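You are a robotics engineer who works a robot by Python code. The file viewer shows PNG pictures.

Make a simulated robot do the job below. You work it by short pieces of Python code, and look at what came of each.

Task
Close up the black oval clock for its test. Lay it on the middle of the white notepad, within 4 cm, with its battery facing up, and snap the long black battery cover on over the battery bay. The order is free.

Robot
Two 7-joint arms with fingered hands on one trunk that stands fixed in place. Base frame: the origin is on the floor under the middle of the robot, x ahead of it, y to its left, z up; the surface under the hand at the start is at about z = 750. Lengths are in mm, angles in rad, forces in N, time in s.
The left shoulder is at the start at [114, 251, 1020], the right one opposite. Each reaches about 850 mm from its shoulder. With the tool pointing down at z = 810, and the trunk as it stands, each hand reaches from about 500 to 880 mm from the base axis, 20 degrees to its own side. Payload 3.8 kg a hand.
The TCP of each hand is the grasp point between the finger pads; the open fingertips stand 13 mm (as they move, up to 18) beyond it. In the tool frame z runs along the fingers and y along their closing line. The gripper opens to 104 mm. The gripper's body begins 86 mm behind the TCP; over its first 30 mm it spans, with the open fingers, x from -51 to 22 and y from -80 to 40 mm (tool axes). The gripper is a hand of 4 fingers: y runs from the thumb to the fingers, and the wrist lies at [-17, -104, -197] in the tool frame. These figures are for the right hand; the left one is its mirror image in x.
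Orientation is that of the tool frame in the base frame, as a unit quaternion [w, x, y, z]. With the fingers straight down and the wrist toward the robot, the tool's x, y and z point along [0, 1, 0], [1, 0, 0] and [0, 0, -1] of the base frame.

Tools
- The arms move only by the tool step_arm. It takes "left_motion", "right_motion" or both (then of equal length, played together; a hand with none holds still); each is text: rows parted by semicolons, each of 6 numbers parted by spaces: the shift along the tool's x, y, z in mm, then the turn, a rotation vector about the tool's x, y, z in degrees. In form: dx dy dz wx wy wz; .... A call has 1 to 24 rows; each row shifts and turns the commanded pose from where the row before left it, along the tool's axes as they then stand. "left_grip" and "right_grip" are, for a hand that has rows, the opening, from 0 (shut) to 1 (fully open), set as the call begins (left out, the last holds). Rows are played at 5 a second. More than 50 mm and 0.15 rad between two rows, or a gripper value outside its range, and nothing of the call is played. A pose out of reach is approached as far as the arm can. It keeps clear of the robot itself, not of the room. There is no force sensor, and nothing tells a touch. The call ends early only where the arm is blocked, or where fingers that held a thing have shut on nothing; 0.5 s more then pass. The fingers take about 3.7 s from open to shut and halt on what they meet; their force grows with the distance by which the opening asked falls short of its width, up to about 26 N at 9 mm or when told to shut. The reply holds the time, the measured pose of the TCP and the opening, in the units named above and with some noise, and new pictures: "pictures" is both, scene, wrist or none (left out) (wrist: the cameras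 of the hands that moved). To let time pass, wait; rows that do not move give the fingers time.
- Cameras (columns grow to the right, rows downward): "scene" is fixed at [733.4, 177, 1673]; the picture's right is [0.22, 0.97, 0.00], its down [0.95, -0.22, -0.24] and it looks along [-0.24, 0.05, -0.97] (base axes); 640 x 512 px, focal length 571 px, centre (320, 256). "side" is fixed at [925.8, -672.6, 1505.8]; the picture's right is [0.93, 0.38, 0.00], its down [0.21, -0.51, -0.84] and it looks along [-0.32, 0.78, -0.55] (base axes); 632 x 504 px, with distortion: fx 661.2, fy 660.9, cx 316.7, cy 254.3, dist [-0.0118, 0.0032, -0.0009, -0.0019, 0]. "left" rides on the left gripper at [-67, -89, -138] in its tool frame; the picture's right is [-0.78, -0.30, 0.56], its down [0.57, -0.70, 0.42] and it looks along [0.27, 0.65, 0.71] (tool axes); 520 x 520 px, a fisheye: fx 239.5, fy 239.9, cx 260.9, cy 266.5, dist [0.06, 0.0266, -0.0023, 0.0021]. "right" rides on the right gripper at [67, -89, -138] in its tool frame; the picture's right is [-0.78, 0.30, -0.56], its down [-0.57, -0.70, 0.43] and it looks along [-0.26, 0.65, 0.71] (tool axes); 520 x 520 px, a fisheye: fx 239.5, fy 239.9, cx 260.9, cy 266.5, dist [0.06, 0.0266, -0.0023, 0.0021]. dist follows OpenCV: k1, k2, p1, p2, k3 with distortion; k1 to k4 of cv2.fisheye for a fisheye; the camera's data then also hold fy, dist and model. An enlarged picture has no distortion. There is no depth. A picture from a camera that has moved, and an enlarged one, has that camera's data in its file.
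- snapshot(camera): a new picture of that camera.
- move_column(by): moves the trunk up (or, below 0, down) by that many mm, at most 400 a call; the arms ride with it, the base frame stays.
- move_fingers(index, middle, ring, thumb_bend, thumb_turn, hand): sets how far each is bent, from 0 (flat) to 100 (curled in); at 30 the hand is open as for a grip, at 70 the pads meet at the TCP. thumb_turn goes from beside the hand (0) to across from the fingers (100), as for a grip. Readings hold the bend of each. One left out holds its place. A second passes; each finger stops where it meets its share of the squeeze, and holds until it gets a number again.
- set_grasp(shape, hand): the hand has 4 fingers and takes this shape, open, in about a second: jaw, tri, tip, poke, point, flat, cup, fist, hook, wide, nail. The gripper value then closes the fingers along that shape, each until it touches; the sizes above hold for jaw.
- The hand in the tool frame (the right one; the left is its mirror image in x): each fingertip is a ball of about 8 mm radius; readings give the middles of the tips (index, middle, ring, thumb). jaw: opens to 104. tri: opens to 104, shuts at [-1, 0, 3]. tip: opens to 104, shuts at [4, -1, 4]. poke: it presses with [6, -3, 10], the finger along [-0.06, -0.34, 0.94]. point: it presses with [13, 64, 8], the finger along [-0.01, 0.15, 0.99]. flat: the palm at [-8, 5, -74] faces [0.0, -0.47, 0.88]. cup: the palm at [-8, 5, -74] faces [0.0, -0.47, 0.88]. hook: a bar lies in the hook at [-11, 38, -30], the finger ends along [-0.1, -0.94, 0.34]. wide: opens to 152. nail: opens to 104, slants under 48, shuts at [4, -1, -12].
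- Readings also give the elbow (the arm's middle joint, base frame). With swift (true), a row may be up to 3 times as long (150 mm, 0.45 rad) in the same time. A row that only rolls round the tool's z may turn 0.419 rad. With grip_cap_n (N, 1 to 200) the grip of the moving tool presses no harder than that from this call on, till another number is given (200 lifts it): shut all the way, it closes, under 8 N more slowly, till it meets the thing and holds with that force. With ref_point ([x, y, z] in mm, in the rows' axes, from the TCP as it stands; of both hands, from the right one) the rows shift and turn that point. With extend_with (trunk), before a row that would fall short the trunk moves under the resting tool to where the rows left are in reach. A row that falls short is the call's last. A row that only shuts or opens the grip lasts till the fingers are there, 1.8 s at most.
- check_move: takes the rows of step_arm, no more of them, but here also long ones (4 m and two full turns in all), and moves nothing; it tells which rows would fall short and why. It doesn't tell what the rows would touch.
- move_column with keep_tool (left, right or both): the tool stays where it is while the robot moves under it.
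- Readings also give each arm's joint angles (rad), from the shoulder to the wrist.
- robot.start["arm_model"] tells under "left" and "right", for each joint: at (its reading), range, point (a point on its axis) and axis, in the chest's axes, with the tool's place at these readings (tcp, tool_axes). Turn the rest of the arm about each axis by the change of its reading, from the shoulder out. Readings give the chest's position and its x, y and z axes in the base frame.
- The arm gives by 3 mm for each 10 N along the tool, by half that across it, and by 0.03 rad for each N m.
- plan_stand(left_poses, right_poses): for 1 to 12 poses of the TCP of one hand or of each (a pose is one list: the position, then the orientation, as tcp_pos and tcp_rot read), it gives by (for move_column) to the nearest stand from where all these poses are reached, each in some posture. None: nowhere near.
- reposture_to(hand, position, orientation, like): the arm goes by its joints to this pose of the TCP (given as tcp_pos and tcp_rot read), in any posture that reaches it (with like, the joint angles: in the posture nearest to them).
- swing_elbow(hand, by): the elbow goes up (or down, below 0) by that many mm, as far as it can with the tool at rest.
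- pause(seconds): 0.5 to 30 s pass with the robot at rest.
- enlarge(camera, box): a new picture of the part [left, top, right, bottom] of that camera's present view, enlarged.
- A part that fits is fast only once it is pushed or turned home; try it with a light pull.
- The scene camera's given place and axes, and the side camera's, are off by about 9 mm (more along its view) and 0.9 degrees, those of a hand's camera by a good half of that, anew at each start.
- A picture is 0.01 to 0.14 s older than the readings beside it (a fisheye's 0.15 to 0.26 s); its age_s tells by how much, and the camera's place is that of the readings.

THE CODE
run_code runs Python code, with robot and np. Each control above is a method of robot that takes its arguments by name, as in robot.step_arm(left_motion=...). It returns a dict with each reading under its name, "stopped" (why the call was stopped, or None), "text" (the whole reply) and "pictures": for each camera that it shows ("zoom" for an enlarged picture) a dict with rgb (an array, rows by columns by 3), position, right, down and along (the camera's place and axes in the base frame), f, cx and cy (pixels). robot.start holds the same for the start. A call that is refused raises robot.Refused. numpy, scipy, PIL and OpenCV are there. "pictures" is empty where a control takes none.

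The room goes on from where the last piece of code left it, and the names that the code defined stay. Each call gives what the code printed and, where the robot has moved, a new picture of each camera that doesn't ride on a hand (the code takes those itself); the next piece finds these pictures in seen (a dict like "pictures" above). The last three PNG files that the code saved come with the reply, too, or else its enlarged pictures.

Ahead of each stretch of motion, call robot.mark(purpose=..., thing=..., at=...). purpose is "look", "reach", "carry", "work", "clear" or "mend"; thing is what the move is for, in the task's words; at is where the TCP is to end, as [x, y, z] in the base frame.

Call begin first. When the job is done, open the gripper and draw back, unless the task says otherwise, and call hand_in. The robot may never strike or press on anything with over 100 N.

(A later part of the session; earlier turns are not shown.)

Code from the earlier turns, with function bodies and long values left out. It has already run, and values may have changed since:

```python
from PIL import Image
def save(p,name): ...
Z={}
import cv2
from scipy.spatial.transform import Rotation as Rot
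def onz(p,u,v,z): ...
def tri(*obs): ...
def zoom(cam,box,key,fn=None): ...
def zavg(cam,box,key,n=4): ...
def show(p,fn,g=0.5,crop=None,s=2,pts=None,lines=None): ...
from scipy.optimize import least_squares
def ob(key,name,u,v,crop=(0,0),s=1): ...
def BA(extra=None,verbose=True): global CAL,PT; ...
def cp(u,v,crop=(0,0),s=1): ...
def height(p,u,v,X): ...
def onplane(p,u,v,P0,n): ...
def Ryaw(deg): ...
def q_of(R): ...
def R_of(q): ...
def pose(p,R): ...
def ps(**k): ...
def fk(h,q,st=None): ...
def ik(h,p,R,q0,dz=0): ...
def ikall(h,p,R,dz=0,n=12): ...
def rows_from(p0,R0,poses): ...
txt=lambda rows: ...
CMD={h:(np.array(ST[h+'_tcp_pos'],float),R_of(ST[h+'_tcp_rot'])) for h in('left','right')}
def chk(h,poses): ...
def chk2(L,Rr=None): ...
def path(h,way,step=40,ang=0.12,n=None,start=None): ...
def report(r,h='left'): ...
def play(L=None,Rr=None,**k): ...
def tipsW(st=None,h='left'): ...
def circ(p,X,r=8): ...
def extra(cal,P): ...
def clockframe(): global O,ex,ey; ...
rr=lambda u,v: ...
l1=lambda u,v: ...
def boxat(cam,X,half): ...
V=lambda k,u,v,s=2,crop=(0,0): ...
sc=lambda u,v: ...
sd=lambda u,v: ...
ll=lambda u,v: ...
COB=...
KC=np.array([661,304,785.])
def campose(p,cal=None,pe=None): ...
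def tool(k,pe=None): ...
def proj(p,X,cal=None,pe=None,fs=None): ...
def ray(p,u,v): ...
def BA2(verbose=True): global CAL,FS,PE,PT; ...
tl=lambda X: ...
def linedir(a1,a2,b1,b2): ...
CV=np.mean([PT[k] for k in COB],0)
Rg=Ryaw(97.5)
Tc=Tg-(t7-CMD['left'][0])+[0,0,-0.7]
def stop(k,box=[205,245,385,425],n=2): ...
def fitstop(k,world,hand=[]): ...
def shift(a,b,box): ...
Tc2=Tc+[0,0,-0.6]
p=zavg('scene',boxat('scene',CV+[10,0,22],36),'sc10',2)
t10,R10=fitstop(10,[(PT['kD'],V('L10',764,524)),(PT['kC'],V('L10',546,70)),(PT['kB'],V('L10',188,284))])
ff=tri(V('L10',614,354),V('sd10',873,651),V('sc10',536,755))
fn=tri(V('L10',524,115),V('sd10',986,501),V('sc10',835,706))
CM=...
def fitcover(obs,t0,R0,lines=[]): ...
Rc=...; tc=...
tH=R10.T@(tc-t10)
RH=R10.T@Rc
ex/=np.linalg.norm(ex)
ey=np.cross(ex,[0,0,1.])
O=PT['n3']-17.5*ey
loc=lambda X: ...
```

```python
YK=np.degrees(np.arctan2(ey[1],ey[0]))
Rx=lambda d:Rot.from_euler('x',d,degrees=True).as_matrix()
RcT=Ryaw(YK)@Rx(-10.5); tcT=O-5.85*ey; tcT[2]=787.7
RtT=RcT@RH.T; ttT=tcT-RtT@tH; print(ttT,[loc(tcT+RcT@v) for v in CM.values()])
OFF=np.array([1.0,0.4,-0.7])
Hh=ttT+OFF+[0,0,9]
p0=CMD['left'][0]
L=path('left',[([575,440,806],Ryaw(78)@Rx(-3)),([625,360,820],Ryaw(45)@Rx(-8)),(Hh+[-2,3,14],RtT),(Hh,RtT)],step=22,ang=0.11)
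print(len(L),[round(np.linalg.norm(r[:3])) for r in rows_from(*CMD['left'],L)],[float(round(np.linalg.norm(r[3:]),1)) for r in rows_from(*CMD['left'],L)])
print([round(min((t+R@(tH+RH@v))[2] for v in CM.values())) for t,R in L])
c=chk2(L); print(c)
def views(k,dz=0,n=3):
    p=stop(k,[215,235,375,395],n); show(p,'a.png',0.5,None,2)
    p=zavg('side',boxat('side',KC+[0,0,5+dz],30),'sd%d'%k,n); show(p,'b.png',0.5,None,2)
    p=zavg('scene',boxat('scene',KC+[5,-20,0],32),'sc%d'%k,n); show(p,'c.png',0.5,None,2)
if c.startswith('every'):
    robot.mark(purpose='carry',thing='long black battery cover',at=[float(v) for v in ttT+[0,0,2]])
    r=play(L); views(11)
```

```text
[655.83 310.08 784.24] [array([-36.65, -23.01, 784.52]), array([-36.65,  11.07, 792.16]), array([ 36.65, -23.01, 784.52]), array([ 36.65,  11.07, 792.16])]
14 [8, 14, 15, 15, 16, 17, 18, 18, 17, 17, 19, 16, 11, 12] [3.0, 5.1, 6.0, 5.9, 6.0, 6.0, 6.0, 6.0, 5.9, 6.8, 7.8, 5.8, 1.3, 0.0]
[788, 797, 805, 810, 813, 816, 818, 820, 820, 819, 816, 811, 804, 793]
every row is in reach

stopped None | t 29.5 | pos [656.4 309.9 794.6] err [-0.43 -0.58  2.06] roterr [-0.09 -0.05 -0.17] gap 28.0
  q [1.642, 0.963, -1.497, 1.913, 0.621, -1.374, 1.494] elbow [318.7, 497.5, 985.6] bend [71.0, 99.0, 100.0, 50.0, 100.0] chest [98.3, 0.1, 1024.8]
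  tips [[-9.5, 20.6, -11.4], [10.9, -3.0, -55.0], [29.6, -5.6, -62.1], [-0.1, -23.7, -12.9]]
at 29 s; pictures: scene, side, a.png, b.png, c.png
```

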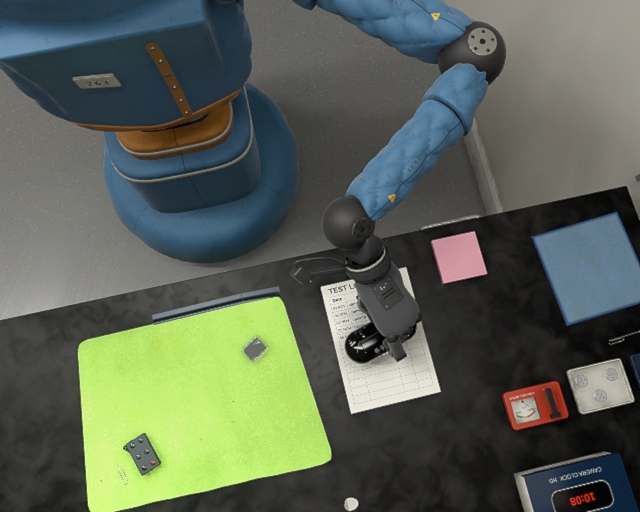

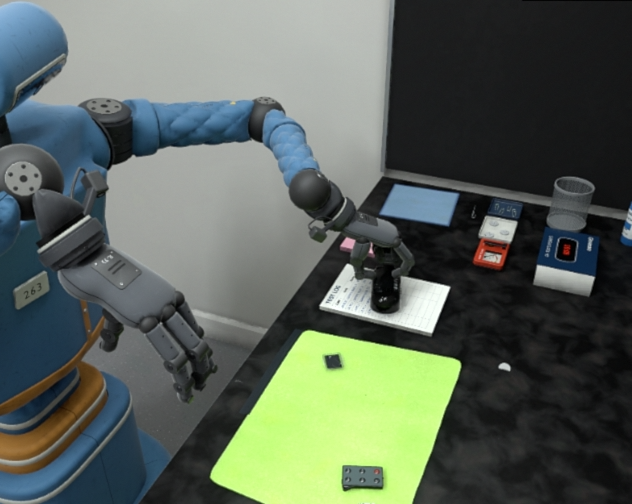

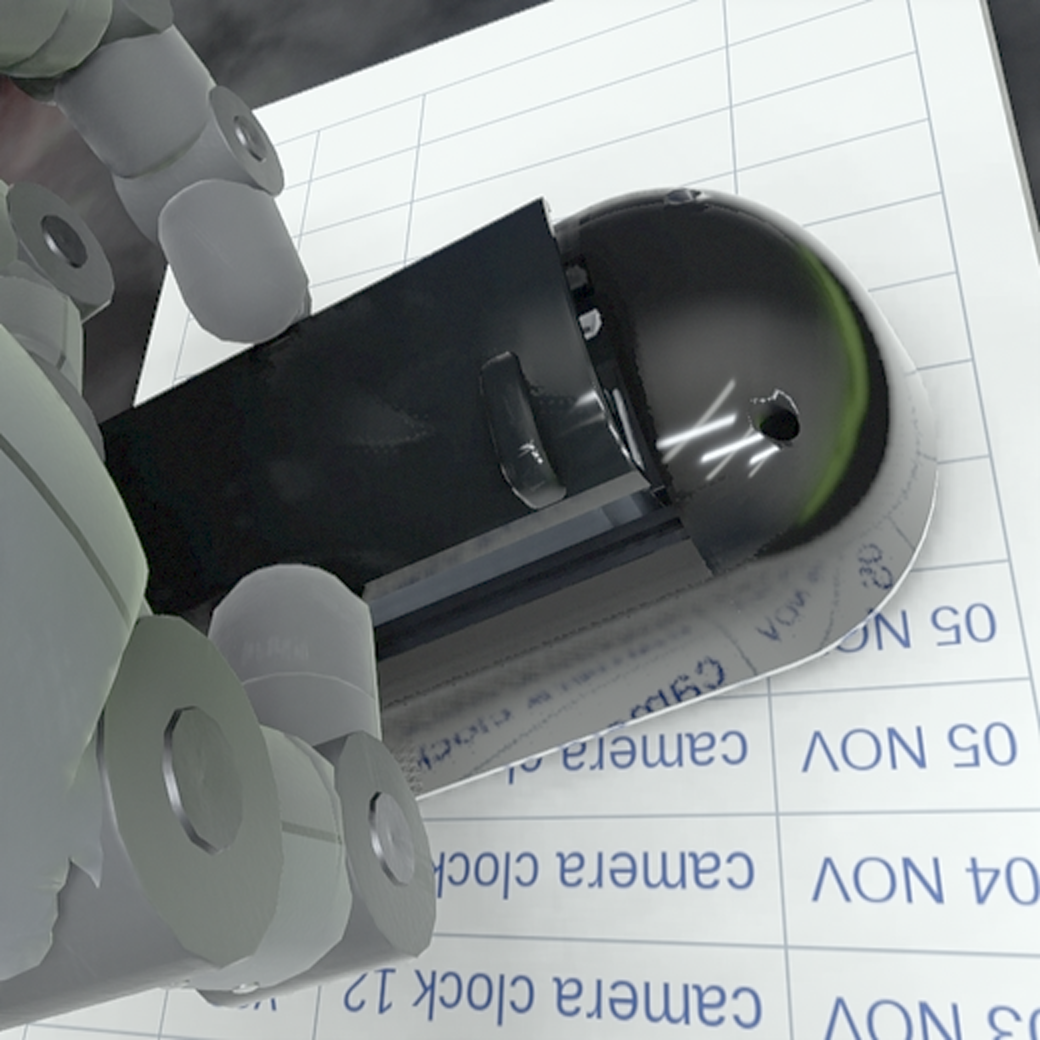

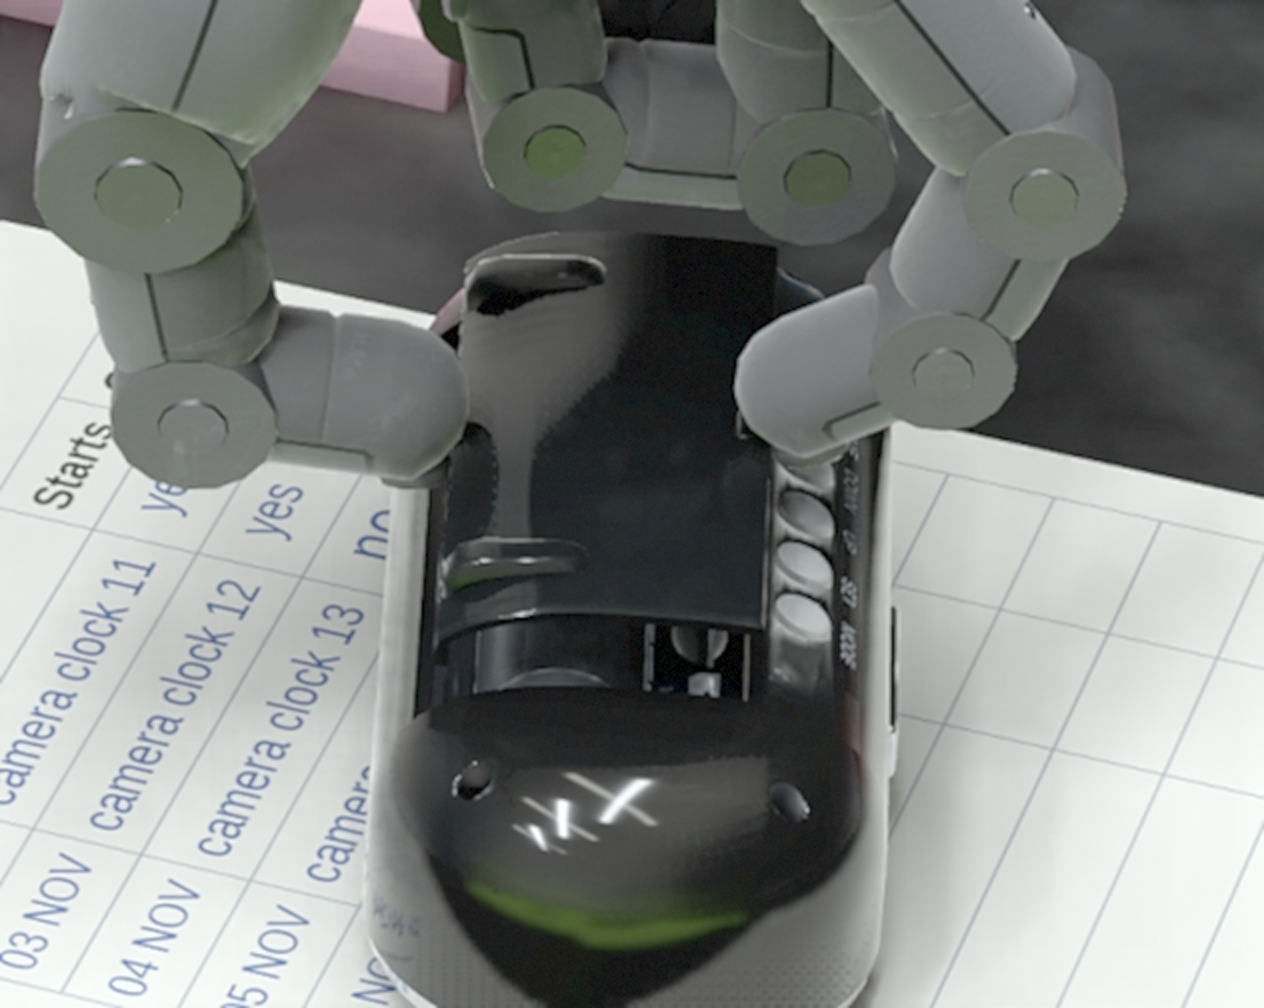

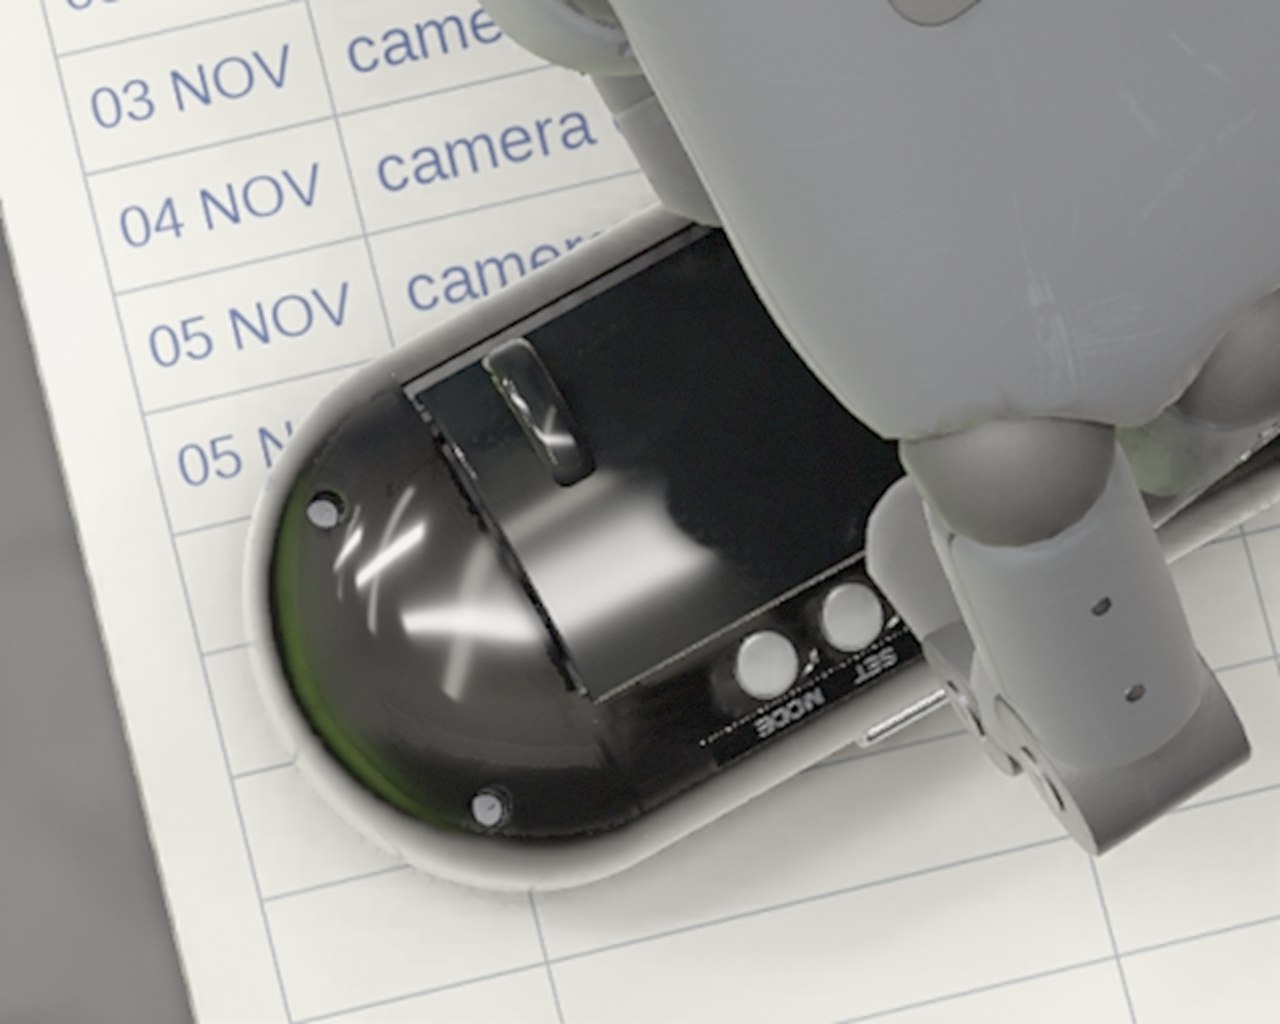

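```python
show(Z['sc11'],'a.png',0.42,(180,160,380,370),5); show(Z['sd11'],'b.png',0.38,(195,280,400,390),6); show(Z['sd11'],'c.png',0.38,(205,95,410,205),6)
```

```text
at 29 s; pictures: a.png, b.png, c.png
```

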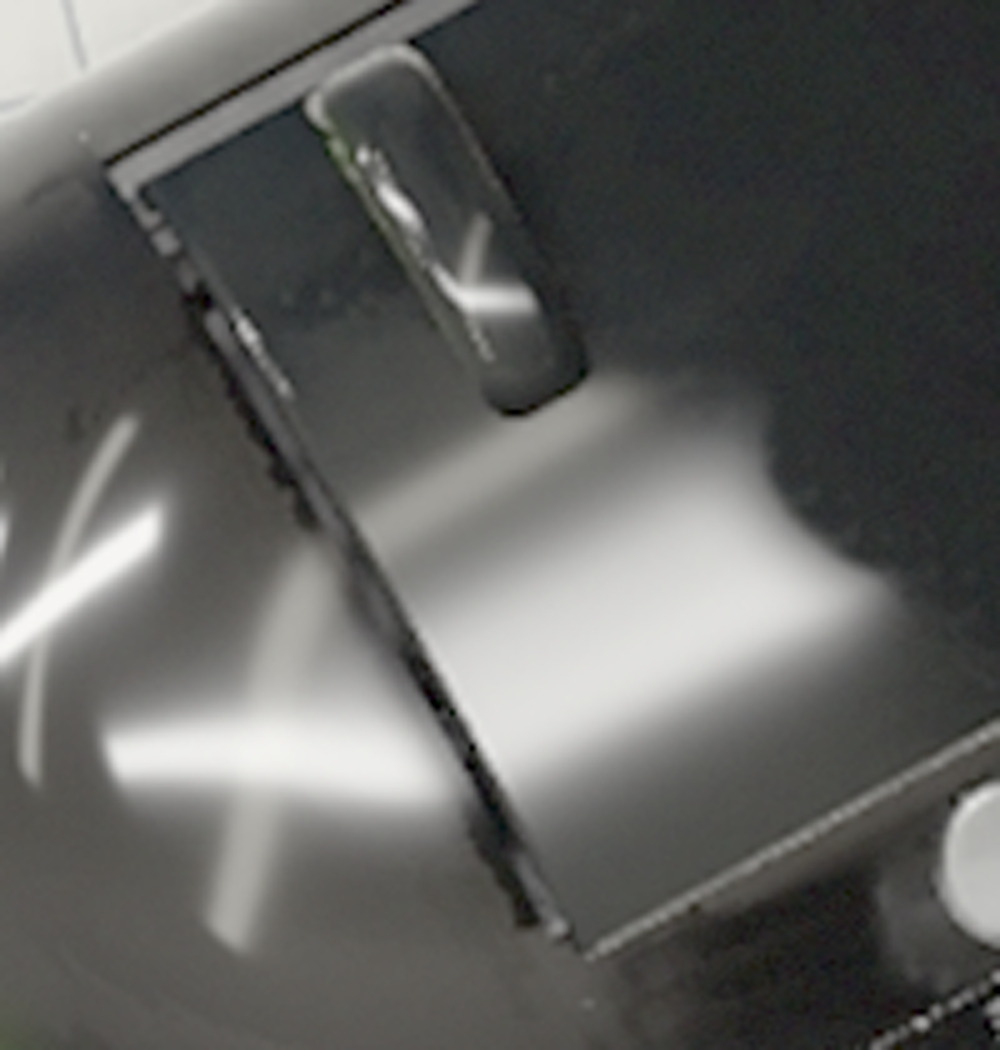

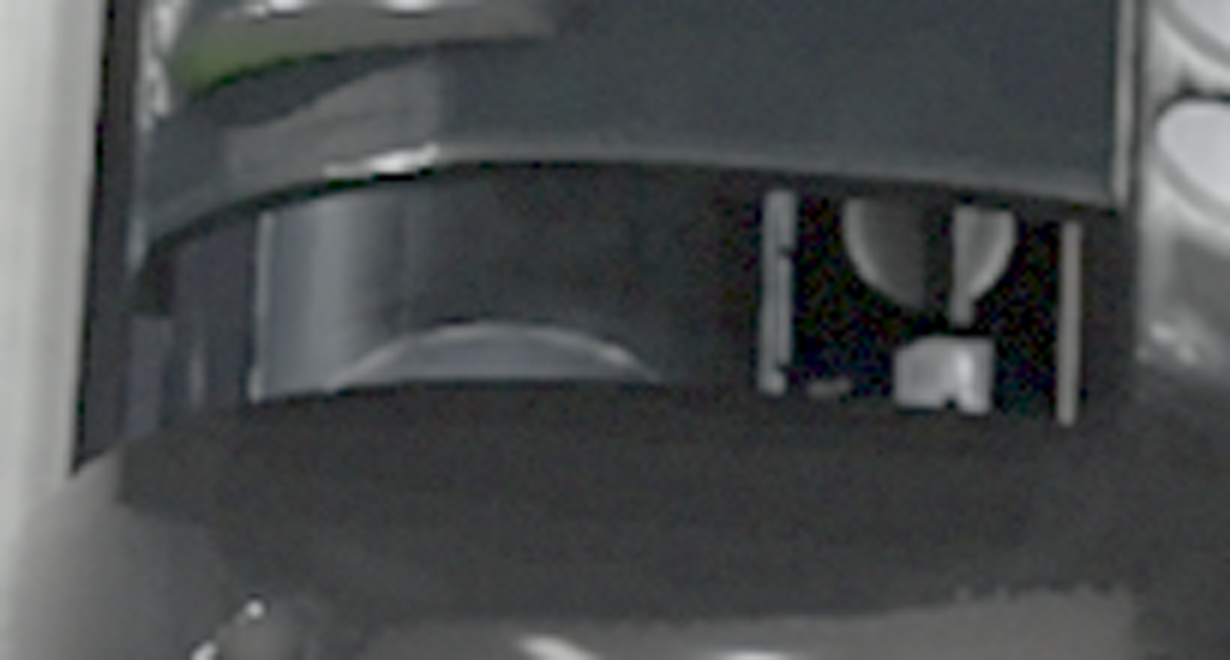

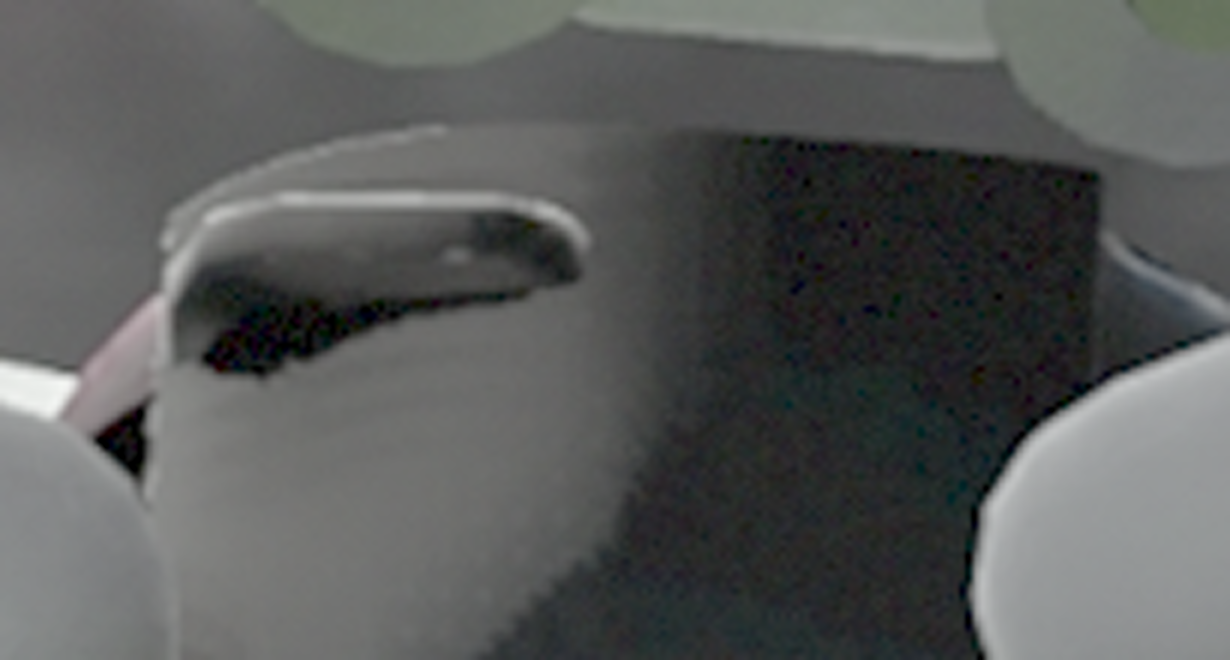

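```python
A=lambda u,v:V('sc11',u,v,5,(180,160)); B=lambda u,v:V('sd11',u,v,6,(195,280)); Cc=lambda u,v:V('sd11',u,v,6,(205,95))
for nm,o in dict(cov_feet_top=[A(142,188),B(140,262)],cov_notch_top=[A(590,960),B(1128,202)],bay_low=[A(101,162),B(72,476)],bay_top=[V('scK',417,746),B(1078,426)]).items():
    X,e=tri(*o); print(nm,loc(X),e)
print('near profile cover / bay')
for uv in [(140,262),(250,200),(400,165),(560,155),(750,165),(950,185),(1128,202)]: print(loc(onplane(*B(*uv),O-37.3*ex,ex)))
for uv in [(72,476),(200,415),(350,390),(560,378),(750,392),(950,414),(1078,426)]: print('   ',loc(onplane(*B(*uv),O-36.9*ex,ex)))
print('far cover')
for uv in [(162,235),(280,158),(430,128),(600,122),(780,136),(950,155),(1103,175)]: print(loc(onplane(*Cc(*uv),O+36*ex,ex)))
print('far bay')
for uv in [(165,322),(330,243),(560,222),(800,230),(1052,260)]: print('   ',loc(onplane(*V('sdK',*uv,6,(195,80)),O+36.9*ex,ex)))
print('scene far end of bay',loc(onz(*V('scK',827,158),783.2)),loc(onz(*V('scK',851,208),783.4)),loc(onz(*V('scK',937,352),785.5)),loc(onz(*V('scK',982,431),785.5)))
print('scene near end of bay',loc(onz(*V('scK',258,470),786.4)),loc(onz(*V('scK',290,522),790.7)),loc(onz(*V('scK',372,664),792.4)),loc(onz(*V('scK',417,746),792.2)))
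print('cover edges scene',[loc(onz(*o,z)) for o,z in [(V('sc11',865,556),802.3),(A(590,960),802.3),(V('sc11',708,229),796.5),(A(142,188),796.5)]])
print('nails',loc(onplane(*V('sd11',430,488),O-5*ex,ex)),loc(onplane(*V('sd11',790,474),O-3*ex,ex)))
```

```text
cov_feet_top [-37.03 -21.72 796.47] [0.11, 0.11]
cov_notch_top [-37.24  13.   802.06] [0.0, 0.0]
bay_low [-36.88 -23.83 786.7 ] [0.02, 0.02]
bay_top [-36.98  11.63 791.9 ] [0.24, 0.24]
near profile cover / bay
[-37.3  -21.83 796.67]
[-37.3  -18.05 799.72]
[-37.3  -12.81 801.68]
[-37.3   -7.17 802.56]
[-37.3   -0.43 802.66]
[-37.3    6.68 802.35]
[-37.3   13.   802.11]
    [-36.9  -23.81 786.71]
    [-36.9  -19.37 789.79]
    [-36.9  -14.08 791.33]
    [-36.9   -6.63 792.47]
    [-36.9    0.15 792.39]
    [-36.9    7.3  791.99]
    [-36.9   11.87 791.83]
far cover
[ 36.   -21.43 796.35]
[ 36.   -17.19 800.16]
[ 36.   -11.68 801.93]
[ 36.    -5.37 802.67]
[ 36.     1.36 802.53]
[ 36.     7.72 802.15]
[ 36.    13.45 801.67]
far bay
    [ 36.9  -23.59 786.41]
    [ 36.9  -17.18 790.75]
    [ 36.9   -8.04 792.46]
    [ 36.9    1.54 792.79]
    [ 36.9   11.66 792.09]
scene far end of bay [ 37.63 -23.35 783.2 ] [ 37.07 -17.13 783.4 ] [ 36.83   1.63 785.5 ] [ 36.7   11.68 785.5 ]
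scene near end of bay [-36.67 -23.75 786.4 ] [-36.88 -16.77 790.7 ] [-36.89   1.25 792.4 ] [-37.    11.41 792.2 ]
cover edges scene [array([ -7.21,  13.38, 802.3 ]), array([-37.27,  13.  , 802.3 ]), array([ -3.73, -21.85, 796.5 ]), array([-37.04, -21.6 , 796.5 ])]
nails [ -5.   -23.61 794.68] [ -3.    15.49 798.18]
at 29 s; pictures: none, as the robot has not moved
```

```python
def nudge(dx,dy,dz,yaw=0,tilt=0,base=None):
    t,R=base or CMD['left']; c=t+R@tH; D=Rot.from_rotvec(np.radians(yaw)*np.array([0,0,1.])-np.radians(tilt)*ex).as_matrix()
    return (c+D@(t-c)+dx*ex+dy*ey+[0,0,dz],D@R)
r=play([nudge(0.45,-1.6,-3,0.27),nudge(0.5,-1.85,-6,0.27)])
def views(k,n=3):
    p=stop(k,[215,235,375,395],n); show(p,'a.png',0.45,(60,60,420,360),3)
    p=zavg('side',boxat('side',KC+[0,0,5],30),'sd%d'%k,n); show(p,'b.png',0.4,(170,120,450,390),4)
    p=zavg('scene',boxat('scene',KC+[5,-20,0],32),'sc%d'%k,n); show(p,'c.png',0.42,(180,160,380,370),5)
views(12)
```

```text
stopped None | t 30.3 | pos [654.2 310.4 789.9] err [-0.69 -0.05  3.36] roterr [ 0.05 -0.02 -0.27] gap 27.8
  q [1.628, 0.967, -1.499, 1.918, 0.609, -1.368, 1.503] elbow [316.6, 500.0, 983.5] bend [71.0, 99.0, 100.0, 50.0, 100.0] chest [98.2, 0.1, 1024.8]
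  tips [[-9.5, 19.7, -12.5], [10.9, -3.0, -55.0], [29.6, -5.6, -62.1], [-0.8, -24.6, -12.1]]
at 30 s; pictures: scene, side, a.png, b.png, c.png
```

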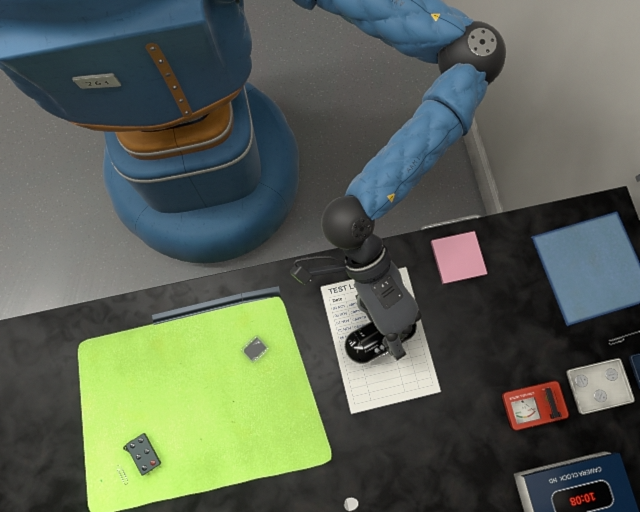

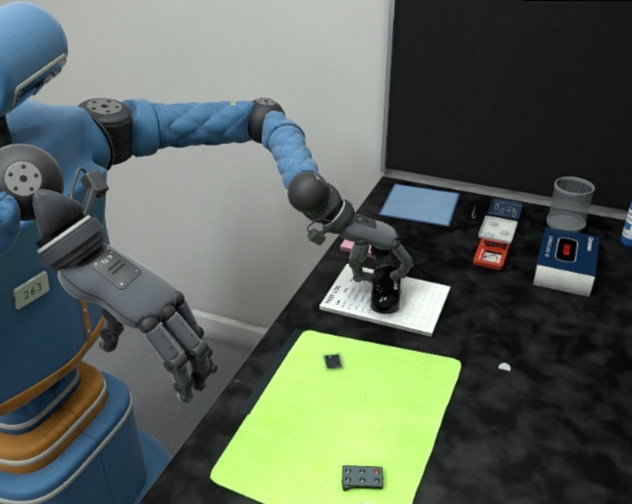

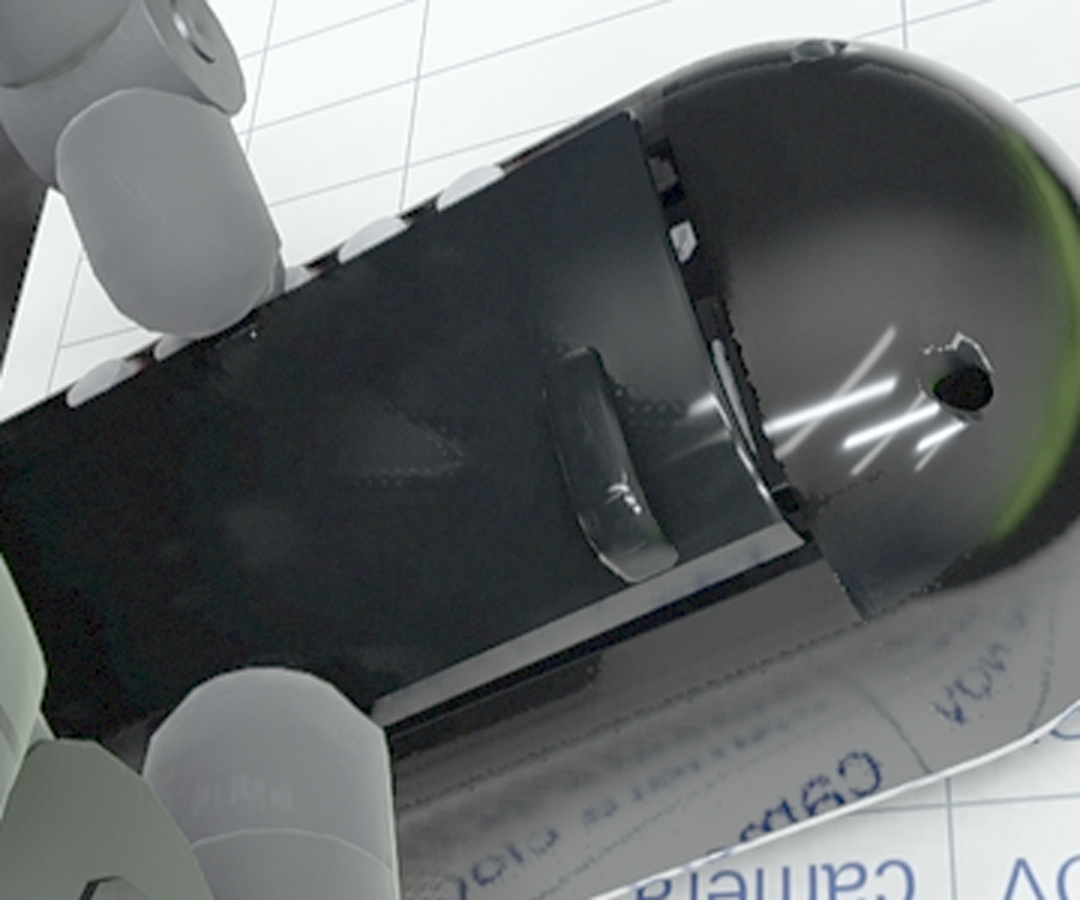

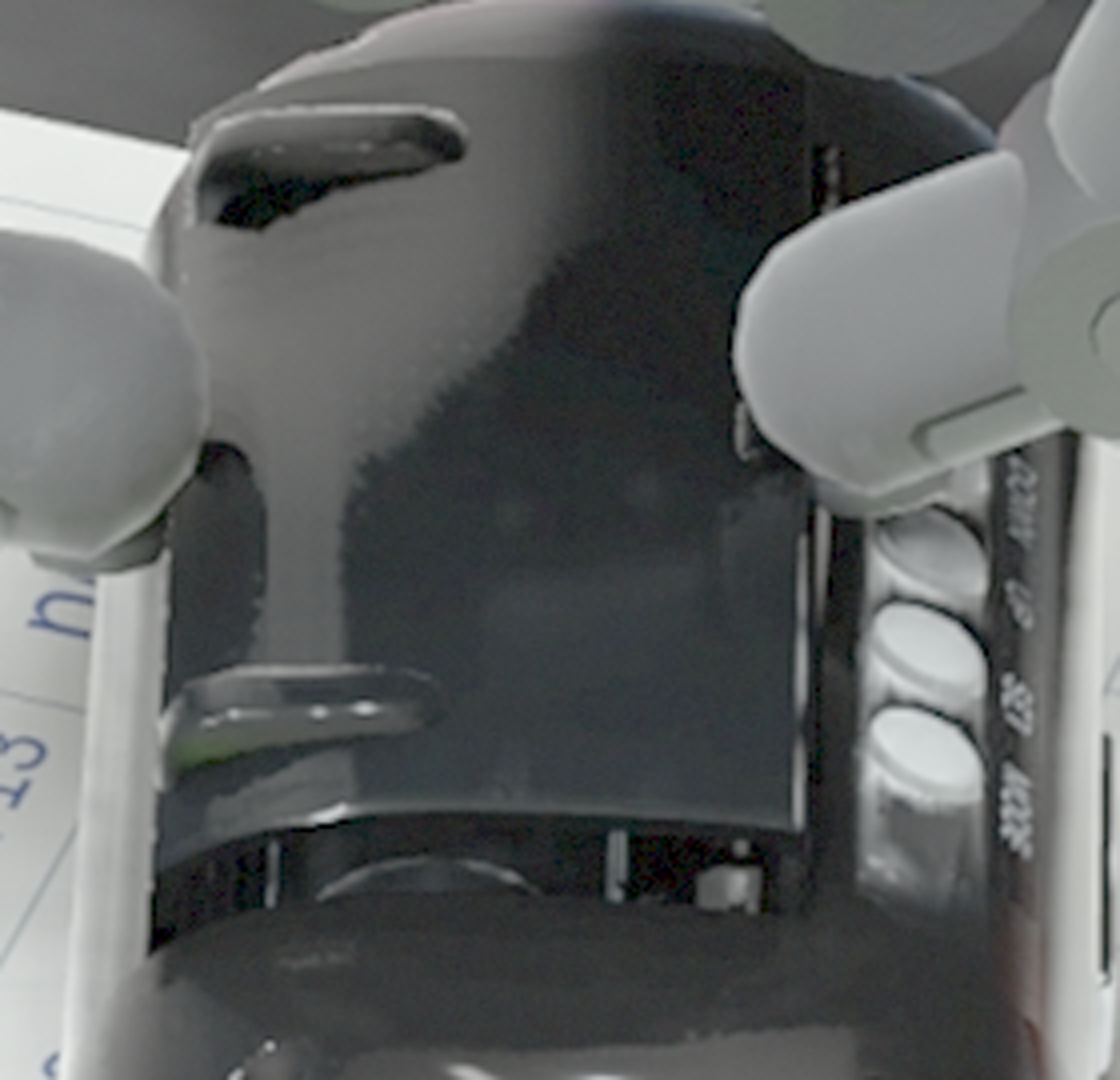

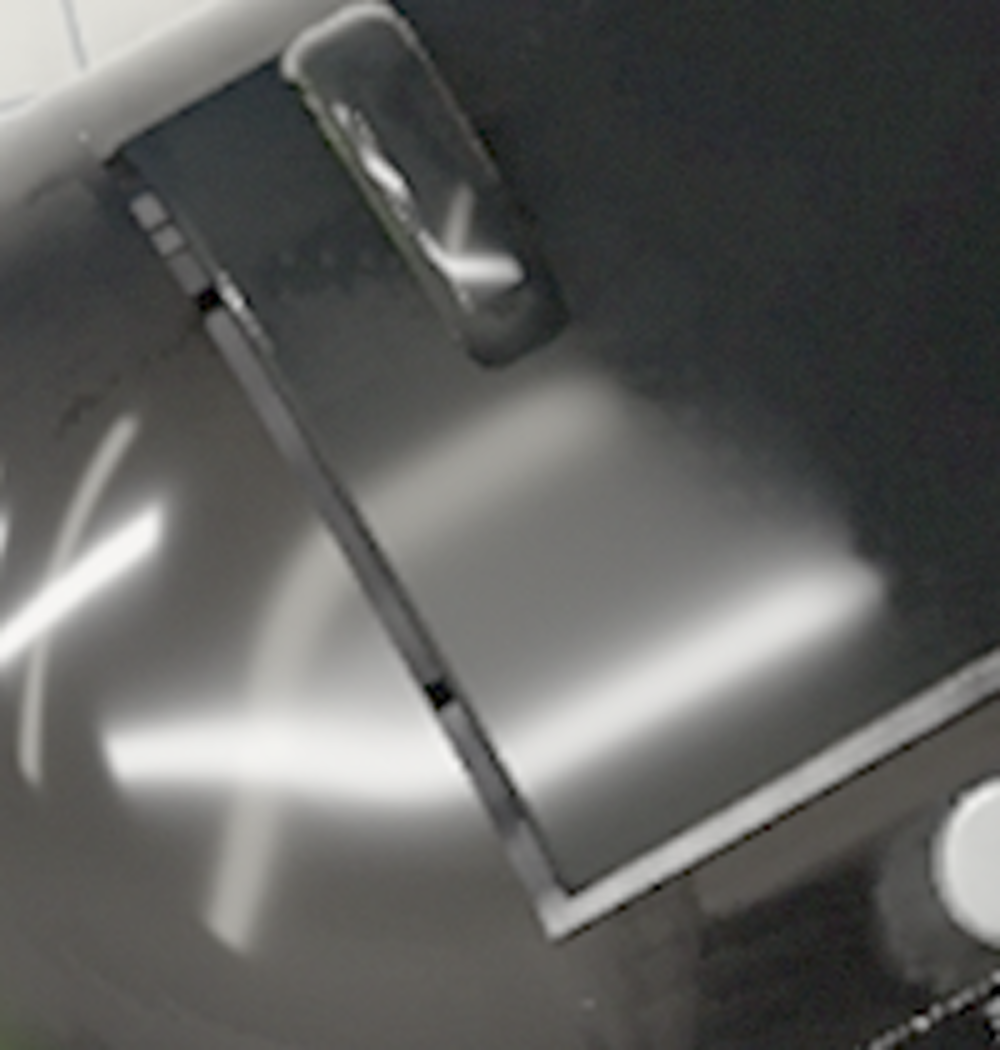

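```python
A=lambda u,v:V('sc12',u,v,5,(180,160)); B=lambda u,v:V('sd12',u,v,4,(170,120))
for nm,o in dict(cov_feet_top=[A(122,147),B(158,872)],cov_notch_top=[A(574,895),B(803,826)],bay_low=[A(101,162),B(148,957)],bay_top=[A(556,941),B(818,922)]).items():
    X,e=tri(*o); print(nm,loc(X),e)
print('far cover')
for uv in [(192,135),(500,57),(700,60),(808,75)]: print(loc(onplane(*B(*uv),O+36.6*ex,ex)))
print('edge',loc(onz(*A(574,895),797.2)),loc(onz(*A(998,648),797.2)),'bay',loc(onz(*A(556,941),792)),loc(onz(*A(998,682),792)))
print('nails',loc(onplane(*B(140,572),O-5*ex,ex)),loc(onplane(*B(860,520),O-3*ex,ex)))
print(shift(Z['L11']['avg'],Z['L12']['avg'],[230,165,295,265]))
```

```text
cov_feet_top [-36.45 -23.58 792.1 ] [0.05, 0.05]
cov_notch_top [-36.05  10.56 797.62] [0.11, 0.11]
bay_low [-36.88 -23.82 786.72] [0.02, 0.02]
bay_top [-36.94  11.68 791.99] [0.16, 0.16]
far cover
[ 36.6  -24.31 790.36]
[ 36.6   -7.3  796.97]
[ 36.6    3.89 797.6 ]
[ 36.6    9.98 797.03]
edge [-36.    10.43 797.2 ] [-16.69  10.18 797.2 ] bay [-36.93  11.52 792.  ] [-16.67  11.21 792.  ]
nails [ -5.   -25.59 789.43] [ -3.    13.51 794.57]
((1.8001612592666447, -0.7323884223847656), 0.843299946255154)
at 30 s; pictures: none, as the robot has not moved
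```

```python
def ecc(a,b,box,mode=cv2.MOTION_TRANSLATION,init=(0,0)):
    x0,y0,x1,y1=box; g=lambda im:cv2.GaussianBlur(np.sqrt(im.mean(2)).astype(np.float32),(0,0),0.8)
    res=cv2.matchTemplate(g(b),g(a)[y0:y1,x0:x1],cv2.TM_CCOEFF_NORMED)
    m=np.full(res.shape,-1.,np.float32); ys=slice(max(0,y0-40),y0+41); xs=slice(max(0,x0-40),x0+41); m[ys,xs]=res[ys,xs]
    y,x=np.unravel_index(m.argmax(),m.shape); sp=lambda l,c,r:0.5*(l-r)/(l-2*c+r)
    return np.array([x+sp(*res[y,x-1:x+2])-x0,y+sp(*res[y-1:y+2,x])-y0,res[y,x]])
a,b=Z['L11']['avg'],Z['L12']['avg']
for nm,bx in dict(idx_screw=[112,52,135,85],thumb_screw=[180,390,212,448],thumb2=[78,348,126,430],foot=[245,200,285,255],mid=[15,100,50,140]).items(): print(nm,ecc(a,b,bx))
a,b=Z['sd11']['avg'],Z['sd12']['avg']
print('px/mm',Z['sd11']['f']/np.linalg.norm(KC-Z['sd11']['position']))
for nm,bx in dict(thumbMCP=[42,72,96,118],thumbIP=[75,193,118,232],idxDIP=[452,168,492,202],idxPIP=[500,80,544,118],mid1=[258,58,298,92],mid2=[388,70,430,108],foot=[225,265,295,295],footfar=[235,124,305,158]).items(): print(nm,ecc(a,b,bx))
show(Z['sd12'],'a.png',0.5,None,2)
g=lambda k:(255*(Z[k]['avg'].mean(2)/255)**0.45).astype(np.uint8)
Image.fromarray(cv2.resize(np.dstack([g('L11'),g('L12'),g('L12')]),None,fx=2,fy=2,interpolation=cv2.INTER_CUBIC)).save('b.png')
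```

```text
idx_screw [0.24 0.64 0.85]
thumb_screw [ 3.03 -0.3   0.87]
thumb2 [ 1.86 -1.29  0.97]
foot [ 2.19 -0.88  0.98]
mid [0.02 0.07 0.96]
px/mm 4.46301417013163
thumbMCP [-11.12  18.19   0.99]
thumbIP [-11.95  18.26   0.98]
idxDIP [-13.54  16.07   0.93]
idxPIP [-12.69  17.01   0.97]
mid1 [-11.76  17.2    0.93]
mid2 [-12.16  17.17   0.93]
foot [-11.95  17.79   0.91]
footfar [-14.62  19.13   0.97]
at 30 s; pictures: a.png, b.png
```

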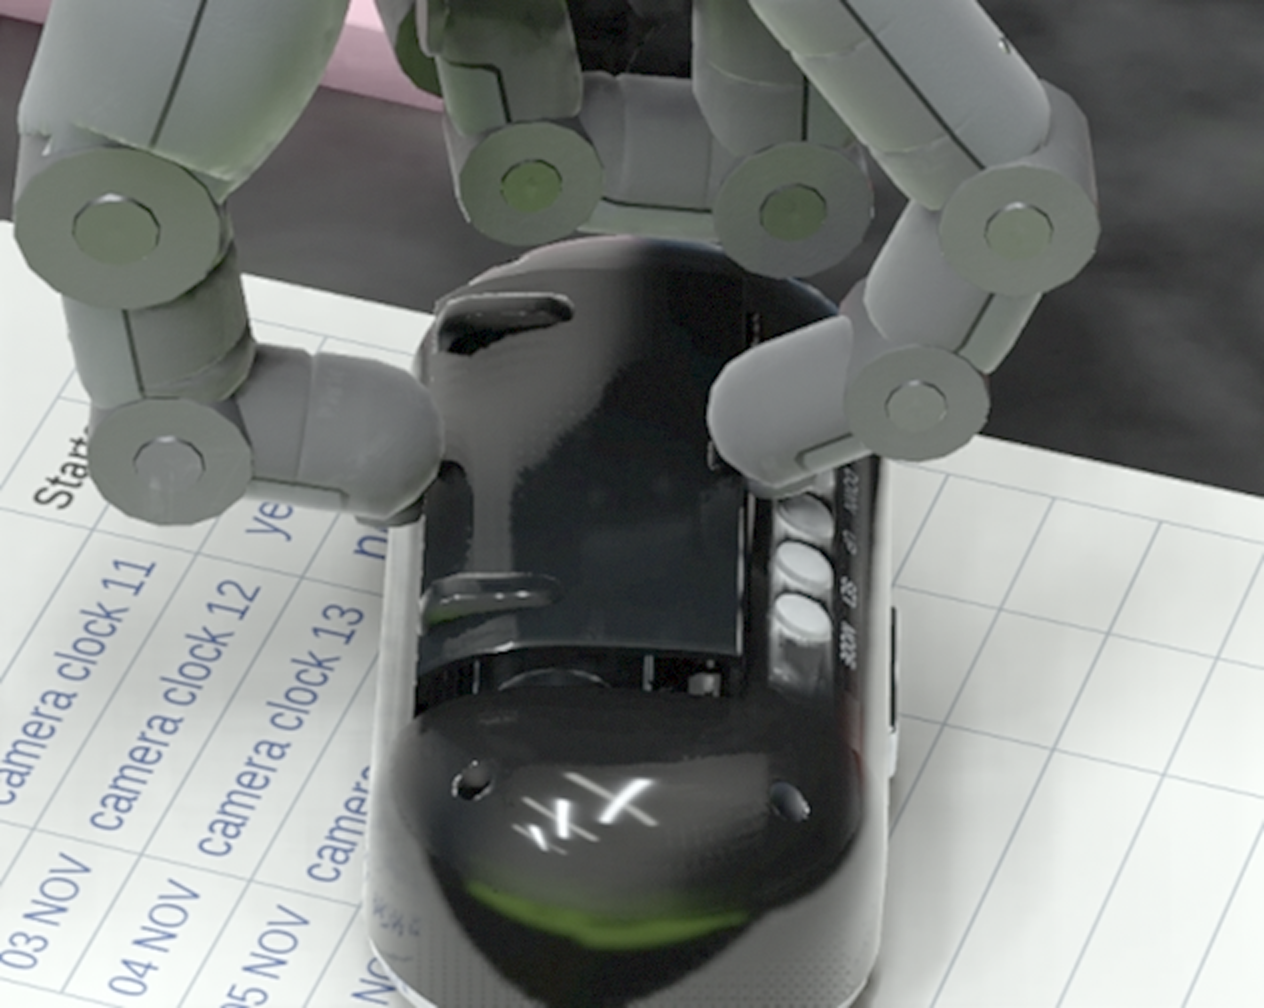

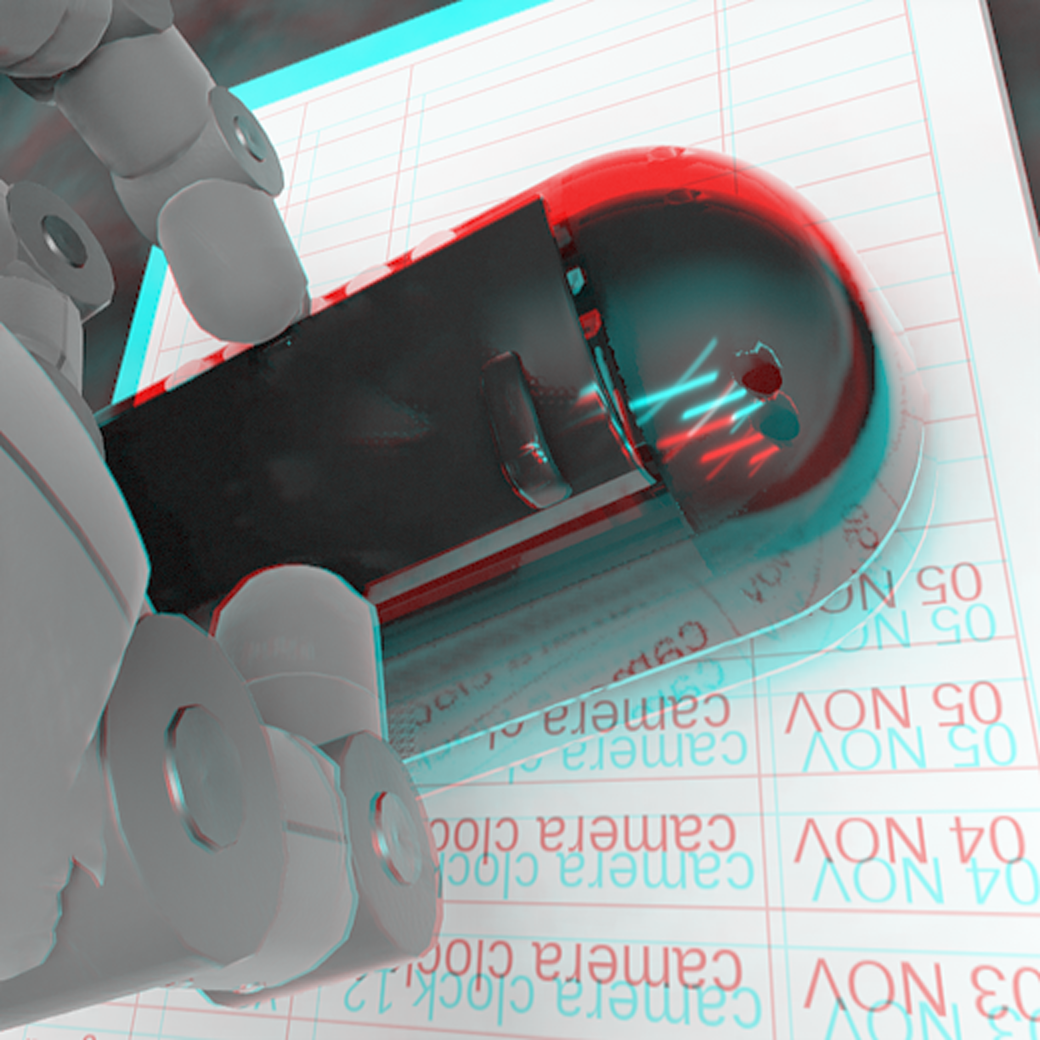

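```python
r=play([nudge(-0.6,0.7,-0.6,-0.2),nudge(-0.6,0.7,-1.8,-0.2)])
views(13)
def cmpv(i,j):
    a,b=Z['L%d'%i]['avg'],Z['L%d'%j]['avg']
    for nm,bx in dict(idx_screw=[112,52,135,85],thumb_screw=[180,390,212,448],thumb2=[78,348,126,430],foot=[245,200,285,255]).items(): print('L',nm,ecc(a,b,bx))
    a,b=Z['sd%d'%i]['avg'],Z['sd%d'%j]['avg']
    for nm,bx in dict(thumbMCP=[42,72,96,118],thumbIP=[75,193,118,232],idxDIP=[452,168,492,202],mid1=[258,58,298,92],mid2=[388,70,430,108],foot=[225,265,295,295],footfar=[235,124,305,158]).items(): print('S',nm,ecc(a,b,bx))
cmpv(11,13)
```

```text
stopped None | t 31.1 | pos [655.6 308.2 786. ] err [-0.15 -1.86  1.26] roterr [-0.1  -0.06 -0.15] gap 27.9
  q [1.625, 0.962, -1.501, 1.913, 0.604, -1.365, 1.504] elbow [318.8, 496.1, 981.3] bend [71.0, 99.0, 100.0, 50.0, 100.0] chest [98.0, -0.0, 1024.9]
  tips [[-9.5, 19.7, -12.5], [10.9, -3.0, -55.0], [29.6, -5.6, -62.1], [-0.8, -24.6, -12.1]]
L idx_screw [0.25 0.64 0.85]
L thumb_screw [ 3.04 -0.19  0.87]
L thumb2 [ 1.84 -1.27  0.97]
L foot [ 0.88 -1.19  0.97]
S thumbMCP [-7.95 28.12  0.98]
S thumbIP [-8.69 28.02  0.97]
S idxDIP [-10.07  26.01   0.97]
S mid1 [-8.59 27.09  0.94]
S mid2 [-8.79 26.97  0.9 ]
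S foot [-6.79 25.39  0.87]
S footfar [-11.29  29.68   0.96]
at 31 s; pictures: scene, side, a.png, b.png, c.png
```

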